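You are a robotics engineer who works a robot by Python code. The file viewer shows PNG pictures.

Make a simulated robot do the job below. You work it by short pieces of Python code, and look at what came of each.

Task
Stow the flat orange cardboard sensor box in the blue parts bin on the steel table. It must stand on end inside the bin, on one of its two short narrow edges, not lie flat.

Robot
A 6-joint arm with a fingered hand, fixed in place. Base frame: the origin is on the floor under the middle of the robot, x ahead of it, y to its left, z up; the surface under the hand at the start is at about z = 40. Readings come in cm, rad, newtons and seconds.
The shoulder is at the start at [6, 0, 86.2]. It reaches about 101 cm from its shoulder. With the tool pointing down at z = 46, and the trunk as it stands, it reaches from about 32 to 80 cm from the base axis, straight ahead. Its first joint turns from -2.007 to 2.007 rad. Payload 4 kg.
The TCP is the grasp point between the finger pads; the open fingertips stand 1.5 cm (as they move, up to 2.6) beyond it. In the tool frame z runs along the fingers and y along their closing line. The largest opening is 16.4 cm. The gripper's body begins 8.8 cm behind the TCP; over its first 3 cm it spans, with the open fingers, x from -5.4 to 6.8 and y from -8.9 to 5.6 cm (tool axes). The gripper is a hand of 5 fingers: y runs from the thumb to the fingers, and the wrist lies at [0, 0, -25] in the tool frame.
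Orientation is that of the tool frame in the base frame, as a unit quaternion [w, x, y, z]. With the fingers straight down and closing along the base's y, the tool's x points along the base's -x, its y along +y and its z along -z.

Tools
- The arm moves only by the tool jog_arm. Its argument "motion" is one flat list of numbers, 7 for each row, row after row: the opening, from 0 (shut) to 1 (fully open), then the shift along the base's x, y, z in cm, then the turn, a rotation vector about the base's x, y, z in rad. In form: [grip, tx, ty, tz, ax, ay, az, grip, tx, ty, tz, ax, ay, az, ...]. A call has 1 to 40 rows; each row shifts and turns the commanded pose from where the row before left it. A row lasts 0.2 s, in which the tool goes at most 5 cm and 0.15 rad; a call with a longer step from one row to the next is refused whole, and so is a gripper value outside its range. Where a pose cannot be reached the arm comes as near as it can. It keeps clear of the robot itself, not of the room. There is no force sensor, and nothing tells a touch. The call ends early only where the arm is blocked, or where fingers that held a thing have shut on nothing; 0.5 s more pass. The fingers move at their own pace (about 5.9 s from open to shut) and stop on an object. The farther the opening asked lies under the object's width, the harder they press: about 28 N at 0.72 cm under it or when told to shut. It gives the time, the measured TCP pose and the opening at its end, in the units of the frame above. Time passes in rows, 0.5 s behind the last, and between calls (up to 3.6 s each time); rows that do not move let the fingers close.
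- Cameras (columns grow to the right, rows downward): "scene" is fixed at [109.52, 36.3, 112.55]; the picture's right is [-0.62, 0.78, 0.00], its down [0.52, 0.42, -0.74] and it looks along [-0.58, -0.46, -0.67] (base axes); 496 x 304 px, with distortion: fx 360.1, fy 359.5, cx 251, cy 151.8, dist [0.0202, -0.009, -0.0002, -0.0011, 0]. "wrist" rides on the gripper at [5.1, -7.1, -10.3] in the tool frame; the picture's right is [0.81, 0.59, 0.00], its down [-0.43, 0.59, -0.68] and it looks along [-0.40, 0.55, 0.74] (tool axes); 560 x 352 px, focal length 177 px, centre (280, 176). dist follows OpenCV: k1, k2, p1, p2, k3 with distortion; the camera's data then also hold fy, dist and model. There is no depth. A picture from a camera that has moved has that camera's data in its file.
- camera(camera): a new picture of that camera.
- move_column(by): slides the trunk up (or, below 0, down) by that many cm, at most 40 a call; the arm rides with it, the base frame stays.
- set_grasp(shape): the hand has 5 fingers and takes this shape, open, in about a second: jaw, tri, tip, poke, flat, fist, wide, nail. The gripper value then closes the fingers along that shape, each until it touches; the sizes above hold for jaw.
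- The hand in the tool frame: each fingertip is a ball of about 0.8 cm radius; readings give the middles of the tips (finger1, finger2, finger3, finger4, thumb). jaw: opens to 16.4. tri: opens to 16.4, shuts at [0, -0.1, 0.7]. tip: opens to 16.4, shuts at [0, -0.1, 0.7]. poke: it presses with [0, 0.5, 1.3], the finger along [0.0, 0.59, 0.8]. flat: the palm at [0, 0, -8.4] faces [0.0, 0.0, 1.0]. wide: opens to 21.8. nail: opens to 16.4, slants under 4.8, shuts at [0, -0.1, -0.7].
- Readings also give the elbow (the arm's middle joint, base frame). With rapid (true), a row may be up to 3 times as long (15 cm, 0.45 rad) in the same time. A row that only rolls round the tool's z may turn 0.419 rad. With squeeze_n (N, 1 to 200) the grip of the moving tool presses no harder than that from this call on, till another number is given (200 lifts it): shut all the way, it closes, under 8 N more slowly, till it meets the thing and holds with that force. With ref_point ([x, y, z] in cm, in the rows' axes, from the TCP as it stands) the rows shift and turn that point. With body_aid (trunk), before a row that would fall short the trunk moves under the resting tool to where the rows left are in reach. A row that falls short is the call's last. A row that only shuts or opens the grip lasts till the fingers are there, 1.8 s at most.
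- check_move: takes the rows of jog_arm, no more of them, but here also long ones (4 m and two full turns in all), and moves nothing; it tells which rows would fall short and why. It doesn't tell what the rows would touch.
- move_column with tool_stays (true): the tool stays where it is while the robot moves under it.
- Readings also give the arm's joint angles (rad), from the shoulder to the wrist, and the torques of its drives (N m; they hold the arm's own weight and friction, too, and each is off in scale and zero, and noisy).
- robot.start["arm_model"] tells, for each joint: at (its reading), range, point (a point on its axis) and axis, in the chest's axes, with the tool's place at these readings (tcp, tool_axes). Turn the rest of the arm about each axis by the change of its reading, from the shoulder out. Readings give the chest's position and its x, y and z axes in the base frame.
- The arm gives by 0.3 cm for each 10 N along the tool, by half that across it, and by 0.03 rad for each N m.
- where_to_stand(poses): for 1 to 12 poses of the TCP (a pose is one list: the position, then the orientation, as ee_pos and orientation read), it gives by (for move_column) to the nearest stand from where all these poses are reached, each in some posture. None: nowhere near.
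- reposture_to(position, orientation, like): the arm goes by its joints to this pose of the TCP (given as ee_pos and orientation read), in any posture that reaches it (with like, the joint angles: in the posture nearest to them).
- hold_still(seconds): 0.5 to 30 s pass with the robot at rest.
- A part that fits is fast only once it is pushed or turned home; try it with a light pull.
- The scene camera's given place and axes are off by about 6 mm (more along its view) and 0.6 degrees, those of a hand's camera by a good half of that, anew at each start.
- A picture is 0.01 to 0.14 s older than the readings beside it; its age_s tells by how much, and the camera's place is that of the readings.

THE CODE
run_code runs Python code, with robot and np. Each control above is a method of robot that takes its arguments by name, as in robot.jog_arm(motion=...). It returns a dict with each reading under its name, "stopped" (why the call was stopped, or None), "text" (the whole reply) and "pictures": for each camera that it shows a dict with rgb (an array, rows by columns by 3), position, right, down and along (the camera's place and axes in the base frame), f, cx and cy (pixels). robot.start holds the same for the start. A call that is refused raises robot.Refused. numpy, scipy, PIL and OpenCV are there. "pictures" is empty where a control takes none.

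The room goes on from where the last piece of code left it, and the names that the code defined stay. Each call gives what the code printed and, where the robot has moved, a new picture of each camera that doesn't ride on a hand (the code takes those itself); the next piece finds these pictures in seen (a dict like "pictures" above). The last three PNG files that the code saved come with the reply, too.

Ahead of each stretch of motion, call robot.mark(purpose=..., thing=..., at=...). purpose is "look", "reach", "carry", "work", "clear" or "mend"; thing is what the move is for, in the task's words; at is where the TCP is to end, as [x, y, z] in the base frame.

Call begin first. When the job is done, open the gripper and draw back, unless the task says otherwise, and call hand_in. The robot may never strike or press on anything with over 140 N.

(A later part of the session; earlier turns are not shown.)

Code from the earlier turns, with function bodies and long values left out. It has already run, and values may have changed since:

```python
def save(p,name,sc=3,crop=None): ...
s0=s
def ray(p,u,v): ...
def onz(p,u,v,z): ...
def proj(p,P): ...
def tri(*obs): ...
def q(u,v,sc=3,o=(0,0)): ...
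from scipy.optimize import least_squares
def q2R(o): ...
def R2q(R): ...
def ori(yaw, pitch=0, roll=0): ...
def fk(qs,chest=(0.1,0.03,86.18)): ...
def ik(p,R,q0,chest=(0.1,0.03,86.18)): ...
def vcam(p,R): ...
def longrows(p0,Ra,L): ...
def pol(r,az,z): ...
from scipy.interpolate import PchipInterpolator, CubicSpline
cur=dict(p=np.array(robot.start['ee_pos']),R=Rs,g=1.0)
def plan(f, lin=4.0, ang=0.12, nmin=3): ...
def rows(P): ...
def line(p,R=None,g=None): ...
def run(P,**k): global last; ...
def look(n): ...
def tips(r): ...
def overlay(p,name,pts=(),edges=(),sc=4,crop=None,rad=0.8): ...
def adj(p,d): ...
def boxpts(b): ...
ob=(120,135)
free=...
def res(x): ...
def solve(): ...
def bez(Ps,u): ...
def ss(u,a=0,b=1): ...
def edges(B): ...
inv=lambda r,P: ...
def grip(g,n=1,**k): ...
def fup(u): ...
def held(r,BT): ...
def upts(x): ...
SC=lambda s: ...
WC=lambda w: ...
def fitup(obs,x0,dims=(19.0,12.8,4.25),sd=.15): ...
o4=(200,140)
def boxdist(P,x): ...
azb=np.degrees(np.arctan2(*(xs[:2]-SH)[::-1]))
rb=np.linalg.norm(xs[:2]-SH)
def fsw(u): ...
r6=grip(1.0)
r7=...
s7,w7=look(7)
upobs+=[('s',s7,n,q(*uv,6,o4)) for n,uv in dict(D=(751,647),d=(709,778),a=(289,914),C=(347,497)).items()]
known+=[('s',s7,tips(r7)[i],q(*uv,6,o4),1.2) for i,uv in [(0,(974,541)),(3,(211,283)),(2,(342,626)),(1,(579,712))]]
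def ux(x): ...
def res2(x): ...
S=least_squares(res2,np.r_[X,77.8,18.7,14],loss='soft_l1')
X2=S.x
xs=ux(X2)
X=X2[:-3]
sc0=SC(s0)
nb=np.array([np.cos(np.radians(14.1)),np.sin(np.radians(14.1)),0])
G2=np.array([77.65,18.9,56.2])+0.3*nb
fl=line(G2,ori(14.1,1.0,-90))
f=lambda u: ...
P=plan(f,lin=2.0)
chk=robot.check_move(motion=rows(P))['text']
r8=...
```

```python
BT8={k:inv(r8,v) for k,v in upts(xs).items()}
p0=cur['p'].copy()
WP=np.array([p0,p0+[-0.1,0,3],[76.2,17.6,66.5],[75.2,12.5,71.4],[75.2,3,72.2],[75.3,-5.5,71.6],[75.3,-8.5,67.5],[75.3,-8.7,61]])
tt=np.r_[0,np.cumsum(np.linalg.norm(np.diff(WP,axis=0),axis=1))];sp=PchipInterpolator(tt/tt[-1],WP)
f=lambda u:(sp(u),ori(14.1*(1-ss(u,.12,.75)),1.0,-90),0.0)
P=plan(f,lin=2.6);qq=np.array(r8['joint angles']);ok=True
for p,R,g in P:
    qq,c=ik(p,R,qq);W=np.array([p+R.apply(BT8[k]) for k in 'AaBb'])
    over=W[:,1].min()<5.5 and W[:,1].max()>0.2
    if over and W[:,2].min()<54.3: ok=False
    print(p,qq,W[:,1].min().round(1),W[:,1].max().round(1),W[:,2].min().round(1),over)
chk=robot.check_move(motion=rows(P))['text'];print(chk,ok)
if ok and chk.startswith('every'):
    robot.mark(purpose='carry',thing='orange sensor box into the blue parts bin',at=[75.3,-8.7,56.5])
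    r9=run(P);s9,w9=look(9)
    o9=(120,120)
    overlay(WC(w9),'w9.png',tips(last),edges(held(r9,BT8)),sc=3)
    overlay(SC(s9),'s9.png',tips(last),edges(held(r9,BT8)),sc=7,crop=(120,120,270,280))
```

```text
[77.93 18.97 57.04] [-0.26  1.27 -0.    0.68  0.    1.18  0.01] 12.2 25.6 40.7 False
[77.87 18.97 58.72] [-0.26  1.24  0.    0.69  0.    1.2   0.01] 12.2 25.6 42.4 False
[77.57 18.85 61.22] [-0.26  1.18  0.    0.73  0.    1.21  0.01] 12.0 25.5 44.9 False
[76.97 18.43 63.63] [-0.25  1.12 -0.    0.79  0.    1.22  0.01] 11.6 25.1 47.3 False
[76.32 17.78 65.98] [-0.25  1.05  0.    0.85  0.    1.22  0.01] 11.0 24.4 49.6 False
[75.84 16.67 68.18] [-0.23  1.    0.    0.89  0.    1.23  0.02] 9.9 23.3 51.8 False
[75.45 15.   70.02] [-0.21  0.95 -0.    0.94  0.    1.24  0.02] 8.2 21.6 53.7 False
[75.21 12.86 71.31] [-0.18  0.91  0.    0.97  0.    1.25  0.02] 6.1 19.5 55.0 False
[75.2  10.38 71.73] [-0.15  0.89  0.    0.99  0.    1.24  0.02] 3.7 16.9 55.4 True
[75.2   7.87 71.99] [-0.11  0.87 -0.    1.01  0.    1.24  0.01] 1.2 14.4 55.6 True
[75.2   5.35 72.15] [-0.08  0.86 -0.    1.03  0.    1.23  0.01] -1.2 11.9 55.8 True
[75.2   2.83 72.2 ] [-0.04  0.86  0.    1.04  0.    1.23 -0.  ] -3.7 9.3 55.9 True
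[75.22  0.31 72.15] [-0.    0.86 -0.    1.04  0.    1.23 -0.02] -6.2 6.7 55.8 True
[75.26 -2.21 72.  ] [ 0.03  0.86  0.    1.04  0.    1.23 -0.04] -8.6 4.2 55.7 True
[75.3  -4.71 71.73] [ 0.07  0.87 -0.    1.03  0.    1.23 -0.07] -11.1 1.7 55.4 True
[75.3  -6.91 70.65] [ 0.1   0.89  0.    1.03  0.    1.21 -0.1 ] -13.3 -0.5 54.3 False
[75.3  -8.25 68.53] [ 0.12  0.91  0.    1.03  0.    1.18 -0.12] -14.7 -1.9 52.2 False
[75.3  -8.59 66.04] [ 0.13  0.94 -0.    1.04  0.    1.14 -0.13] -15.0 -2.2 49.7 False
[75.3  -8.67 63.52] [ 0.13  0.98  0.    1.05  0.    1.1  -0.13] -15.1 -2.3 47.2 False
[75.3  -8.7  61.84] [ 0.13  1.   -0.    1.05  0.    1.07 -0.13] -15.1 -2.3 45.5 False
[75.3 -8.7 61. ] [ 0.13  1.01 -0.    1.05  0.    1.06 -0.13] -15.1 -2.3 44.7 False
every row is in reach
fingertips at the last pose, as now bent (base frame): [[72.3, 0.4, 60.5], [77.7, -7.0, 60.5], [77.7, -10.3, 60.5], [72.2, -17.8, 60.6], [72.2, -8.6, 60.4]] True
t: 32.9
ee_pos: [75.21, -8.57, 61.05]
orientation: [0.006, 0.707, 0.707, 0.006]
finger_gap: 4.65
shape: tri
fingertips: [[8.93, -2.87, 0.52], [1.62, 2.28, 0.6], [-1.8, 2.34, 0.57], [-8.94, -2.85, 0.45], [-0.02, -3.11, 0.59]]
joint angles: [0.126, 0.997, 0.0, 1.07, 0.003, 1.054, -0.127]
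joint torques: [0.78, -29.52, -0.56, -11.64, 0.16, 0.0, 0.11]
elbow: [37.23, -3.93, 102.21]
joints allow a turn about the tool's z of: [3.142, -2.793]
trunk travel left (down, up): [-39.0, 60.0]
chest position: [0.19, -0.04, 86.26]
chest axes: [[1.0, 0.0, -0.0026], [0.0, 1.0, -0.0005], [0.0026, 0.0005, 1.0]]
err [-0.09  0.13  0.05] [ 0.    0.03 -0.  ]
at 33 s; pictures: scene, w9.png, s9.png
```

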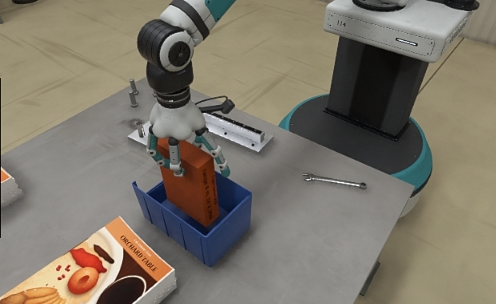

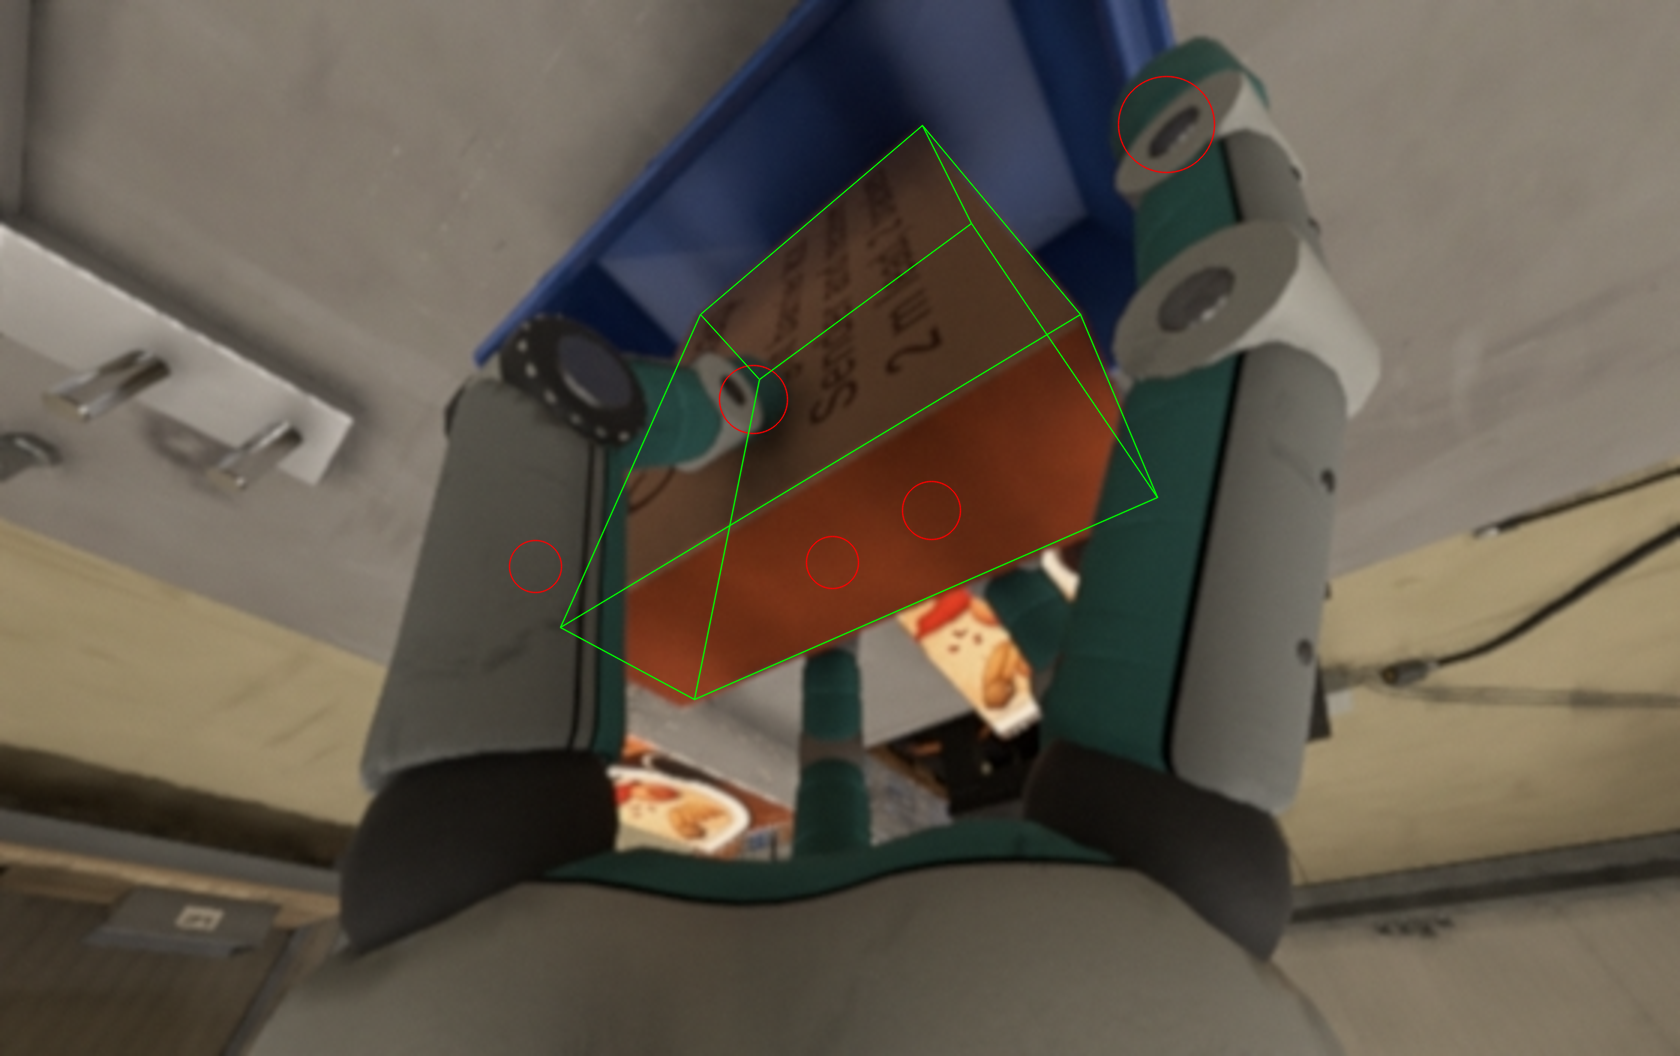

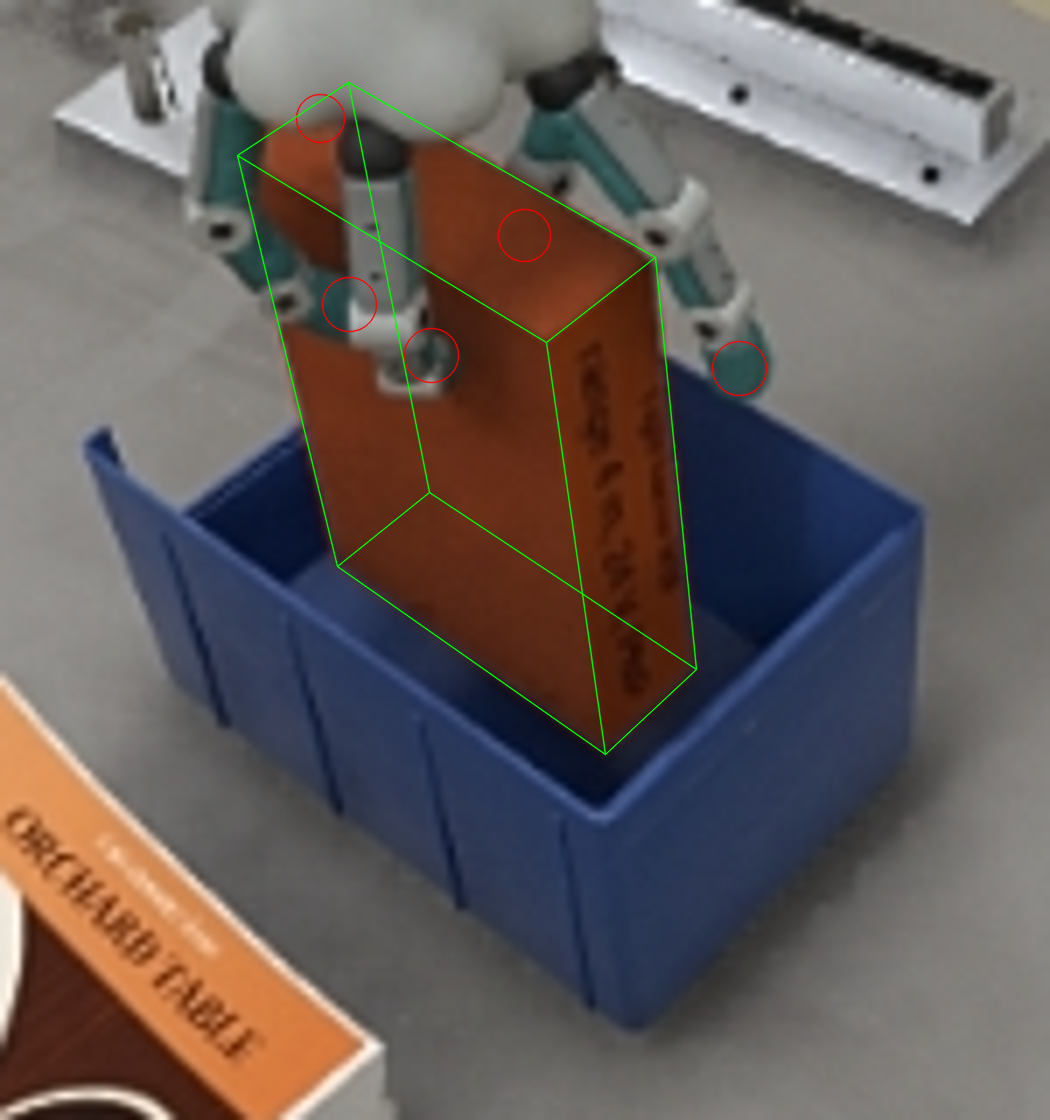

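```python
fc,e=tri((SC(s0),*q(523,390,8,ob)),(WC(w9),*q(598,262)));print('floor corner',fc,e)
zt=56.2+np.clip(fc[2]-X[6]-0.15,0.1,0.4);print(zt)
r10=run(plan(line([75.3,-8.7,zt]),lin=1.2));s10,w10=look(10)
overlay(WC(w10),'w10.png',tips(last),edges(held(r10,BT8)),sc=3)
overlay(SC(s10),'s10.png',tips(last),edges(held(r10,BT8)),sc=7,crop=(120,120,270,280))
```

```text
floor corner [ 68.28 -19.06  40.56] [0.07, 0.07]
56.6
t: 34.4
ee_pos: [75.28, -8.65, 56.75]
orientation: [0.006, 0.707, 0.707, 0.006]
finger_gap: 4.66
shape: tri
fingertips: [[8.93, -2.87, 0.52], [1.79, 2.22, 0.62], [-1.8, 2.34, 0.57], [-8.94, -2.85, 0.45], [-0.02, -3.11, 0.59]]
joint angles: [0.126, 1.063, 0.0, 1.066, 0.003, 0.993, -0.127]
joint torques: [1.05, -30.97, -0.62, -10.68, 0.14, -0.12, 0.11]
elbow: [38.4, -4.03, 100.06]
joints allow a turn about the tool's z of: [3.142, -2.793]
trunk travel left (down, up): [-39.0, 60.0]
chest position: [0.2, -0.04, 86.26]
chest axes: [[1.0, 0.0, -0.0027], [0.0, 1.0, -0.0005], [0.0027, 0.0005, 1.0]]
err [-0.02  0.05  0.15] [ 0.    0.03 -0.  ]
at 34 s; pictures: scene, w10.png, s10.png
```

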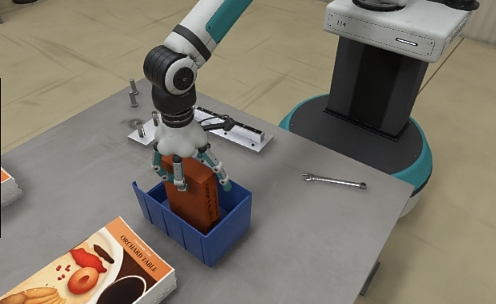

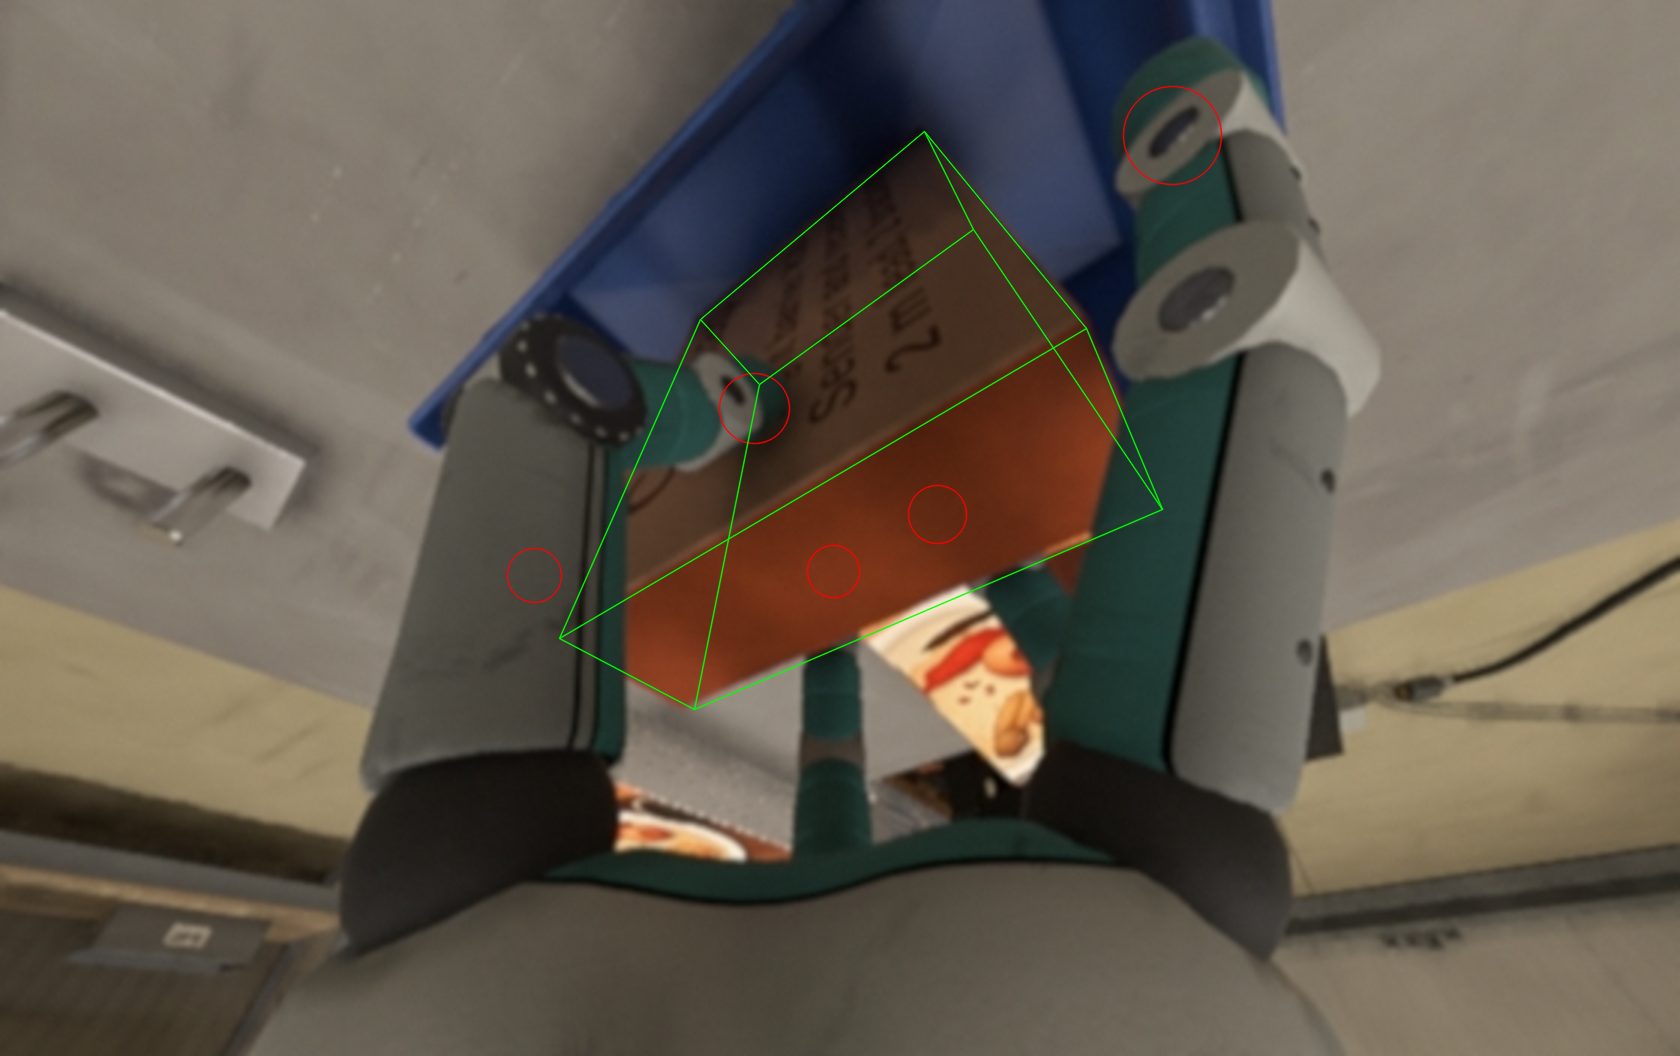

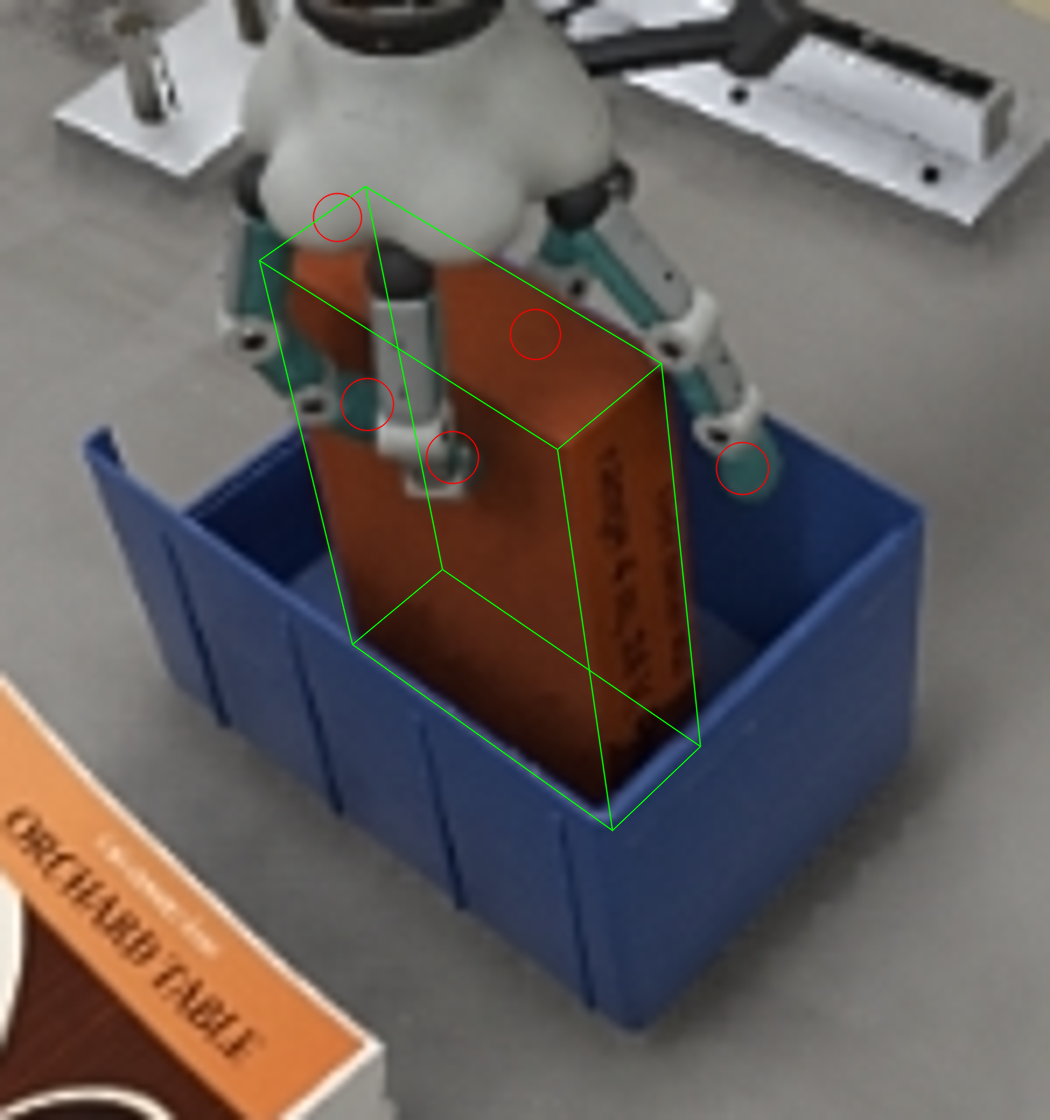

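```python
r11=run(plan(line([75.3,-8.7,56.3]),nmin=2)[-2:])
robot.mark(purpose='clear',thing='orange sensor box, standing in the blue parts bin',at=[68,-8.7,74])
r12=grip(0.62)
if r12['finger_gap']>8.5:
    p0=cur['p'].copy();Rk=cur['R']
    f=lambda u:(bez([p0,p0+[0,0,9],p0+[0,0,15],[68,-8.7,74]],u),Rk,0.62+0.38*ss(u,0,.6))
    r13=run(plan(f,lin=3.0))
s13,w13=look(13)
save(s13,'s13z.png',7,(120,120,270,280))
```

```text
t: 35.1
ee_pos: [75.09, -8.65, 56.46]
orientation: [0.006, 0.707, 0.707, 0.006]
finger_gap: 4.7
shape: tri
fingertips: [[8.93, -2.87, 0.52], [1.79, 2.22, 0.62], [-1.8, 2.34, 0.57], [-8.94, -2.85, 0.45], [-0.02, -3.11, 0.59]]
joint angles: [0.126, 1.066, 0.0, 1.063, 0.003, 0.993, -0.126]
joint torques: [0.47, -27.73, -0.51, -8.72, 0.2, 0.06, 0.14]
elbow: [38.31, -4.19, 99.96]
joints allow a turn about the tool's z of: [3.142, -2.793]
trunk travel left (down, up): [-39.0, 60.0]
chest position: [0.17, -0.04, 86.27]
chest axes: [[1.0, 0.0, -0.0024], [0.0, 1.0, -0.0005], [0.0024, 0.0005, 1.0]]
err [-0.21  0.05  0.16] [ 0.    0.03 -0.  ]
t: 37.1
ee_pos: [75.21, -8.67, 56.51]
orientation: [0.006, 0.707, 0.707, 0.006]
finger_gap: 10.1
shape: tri
fingertips: [[11.19, -3.72, -1.1], [3.39, 4.71, 0.73], [-3.45, 4.66, 0.6], [-11.06, -3.59, -0.9], [0.04, -5.92, 0.51]]
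joint angles: [0.126, 1.068, 0.0, 1.063, 0.003, 0.991, -0.127]
joint torques: [1.02, -28.5, -0.64, -9.85, 0.15, -0.04, 0.09]
elbow: [38.46, -4.1, 99.62]
joints allow a turn about the tool's z of: [3.142, -2.793]
trunk travel left (down, up): [-39.0, 60.0]
chest position: [0.17, -0.04, 86.27]
chest axes: [[1.0, 0.0, -0.0024], [0.0, 1.0, -0.0005], [0.0024, 0.0005, 1.0]]
err [-0.09  0.03  0.21] [ 0.    0.03 -0.  ]
t: 39.4
ee_pos: [67.98, -8.48, 73.99]
orientation: [0.007, 0.708, 0.706, 0.007]
finger_gap: 16.34
shape: tri
fingertips: [[11.25, -3.64, -1.02], [5.3, 7.18, 0.66], [-5.34, 7.31, 0.7], [-11.28, -3.56, -1.05], [0.07, -9.07, 0.7]]
joint angles: [0.14, 0.62, 0.0, 1.388, 0.003, 1.115, -0.14]
joint torques: [1.28, -24.05, -0.6, -10.77, 0.14, -0.02, 0.09]
elbow: [29.36, -3.06, 112.85]
joints allow a turn about the tool's z of: [3.142, -2.793]
trunk travel left (down, up): [-39.0, 60.0]
chest position: [0.16, -0.01, 86.11]
chest axes: [[1.0, 0.0, -0.0019], [0.0, 1.0, -0.0005], [0.0019, 0.0005, 1.0]]
err [-0.02  0.22 -0.01] [ 0.   -0.13 -0.16]
at 39 s; pictures: scene, s13.png, w13.png, s13z.png
```

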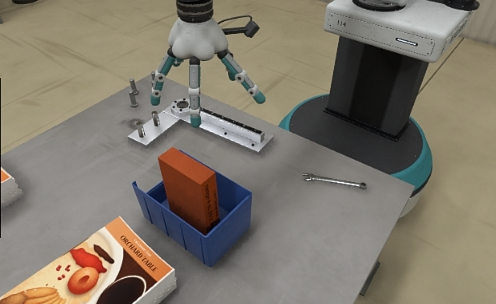

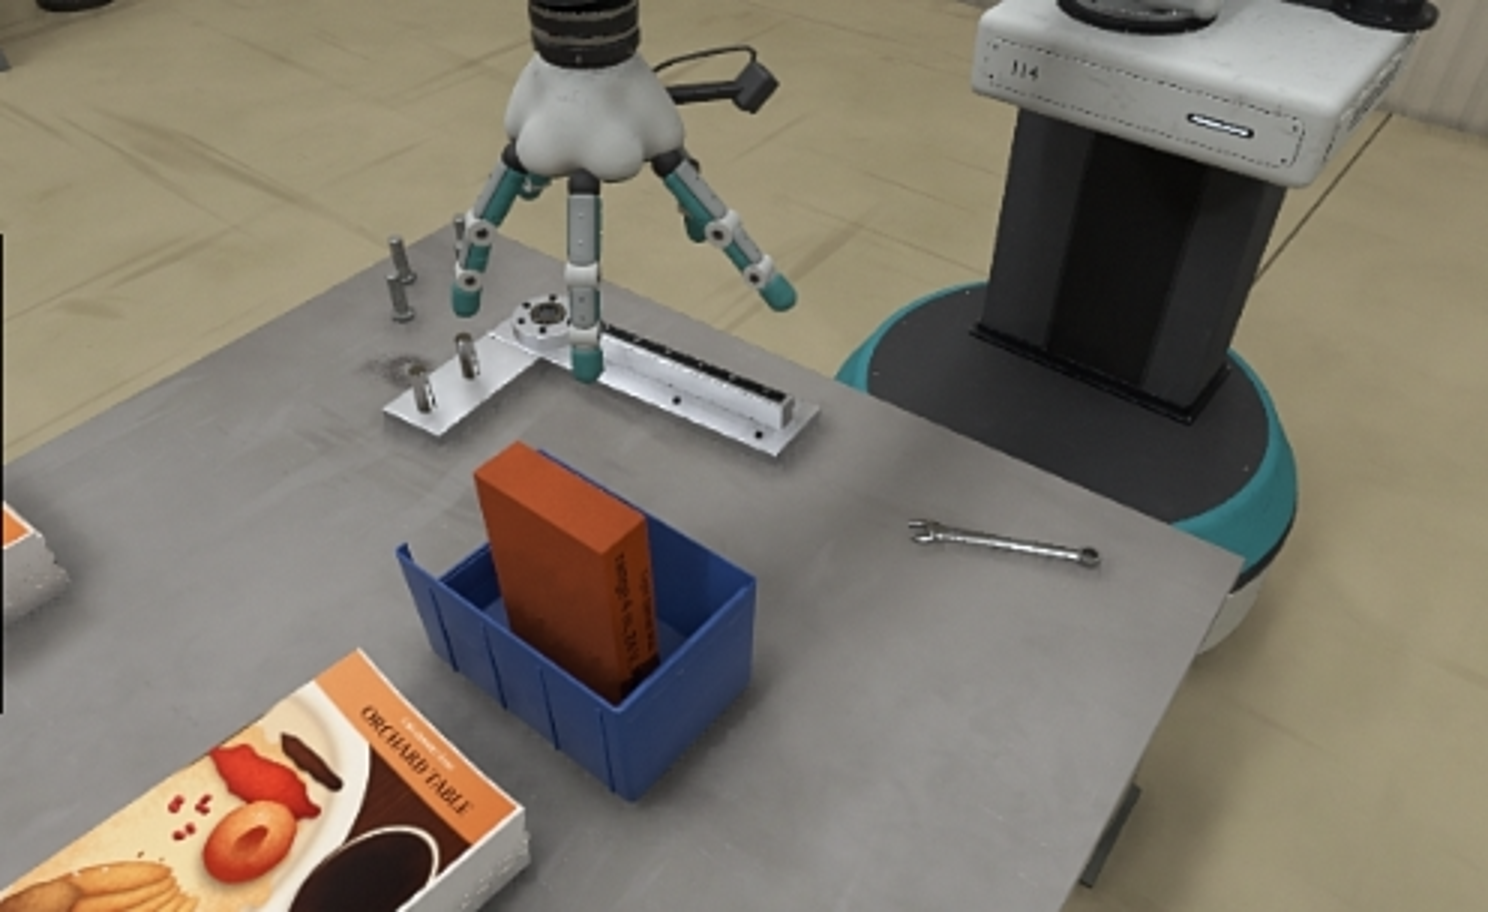

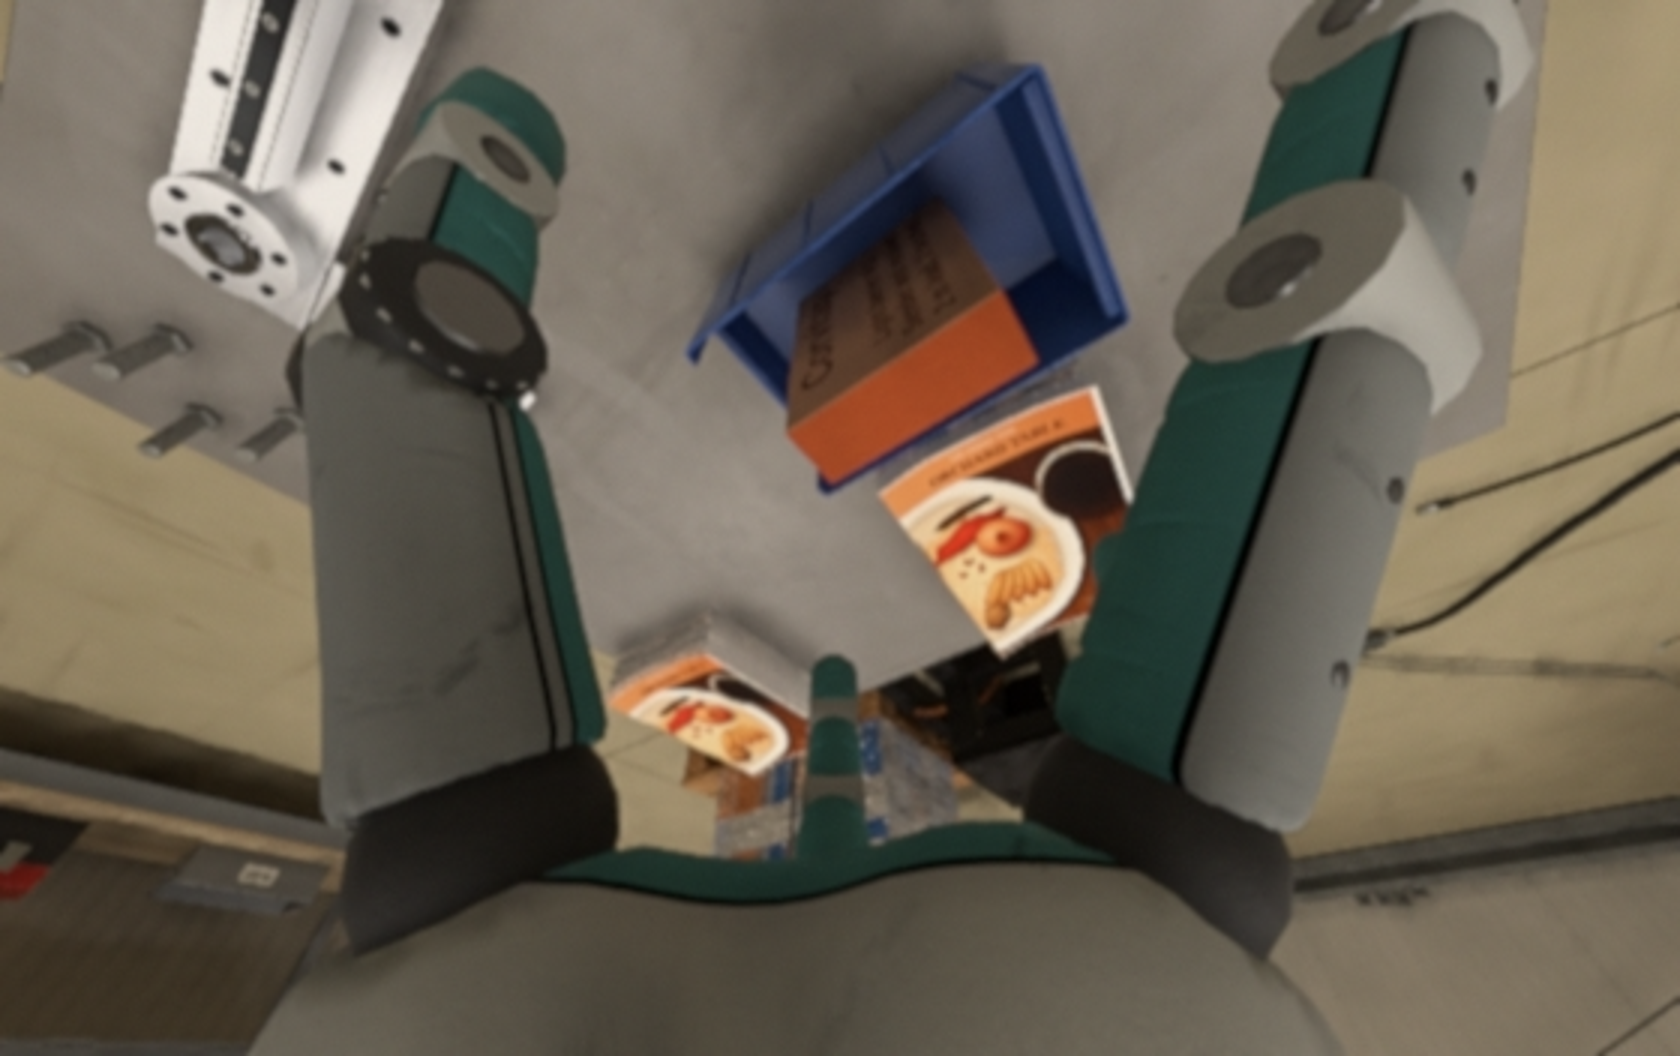

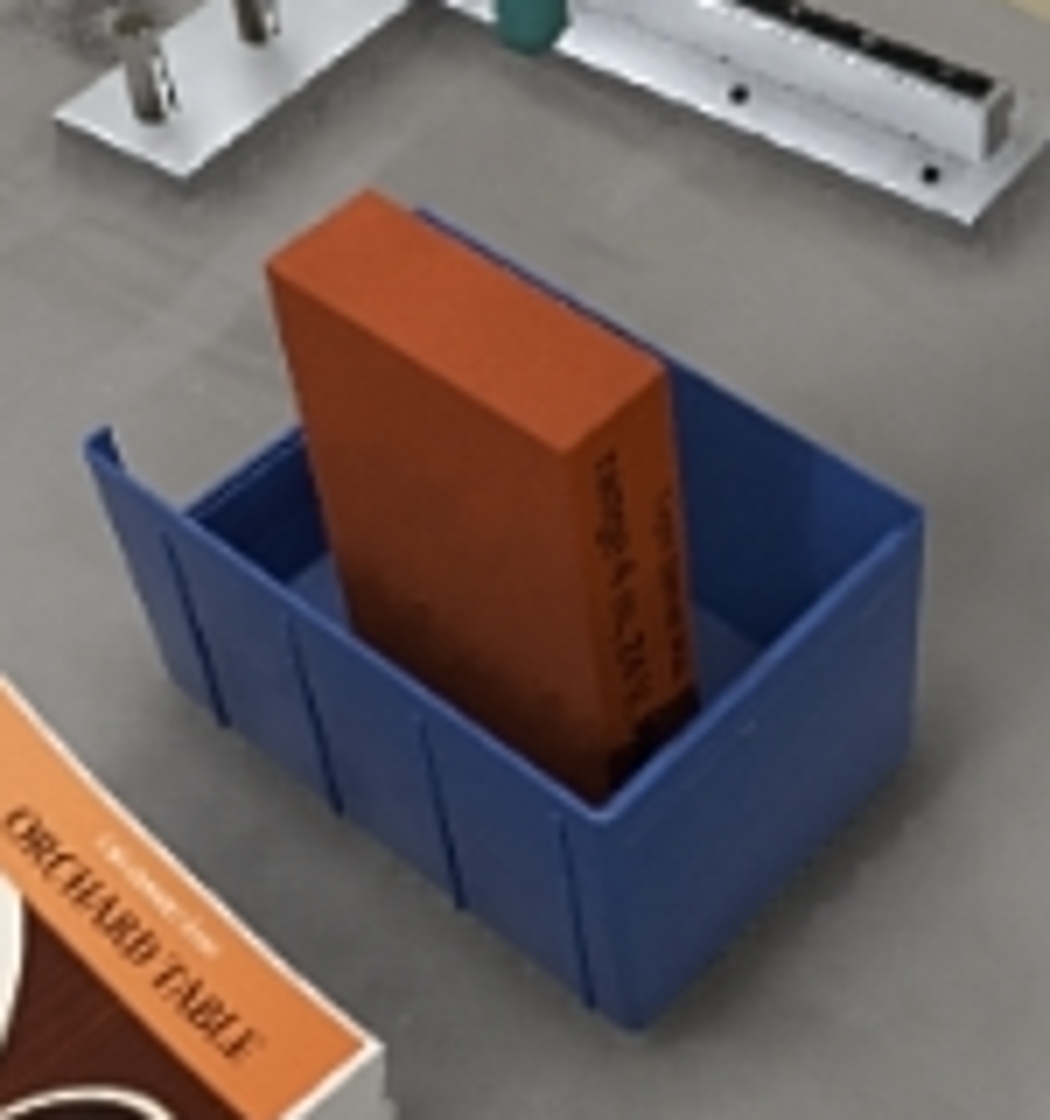

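Request:
hand_in()

```text
Handed in.
```

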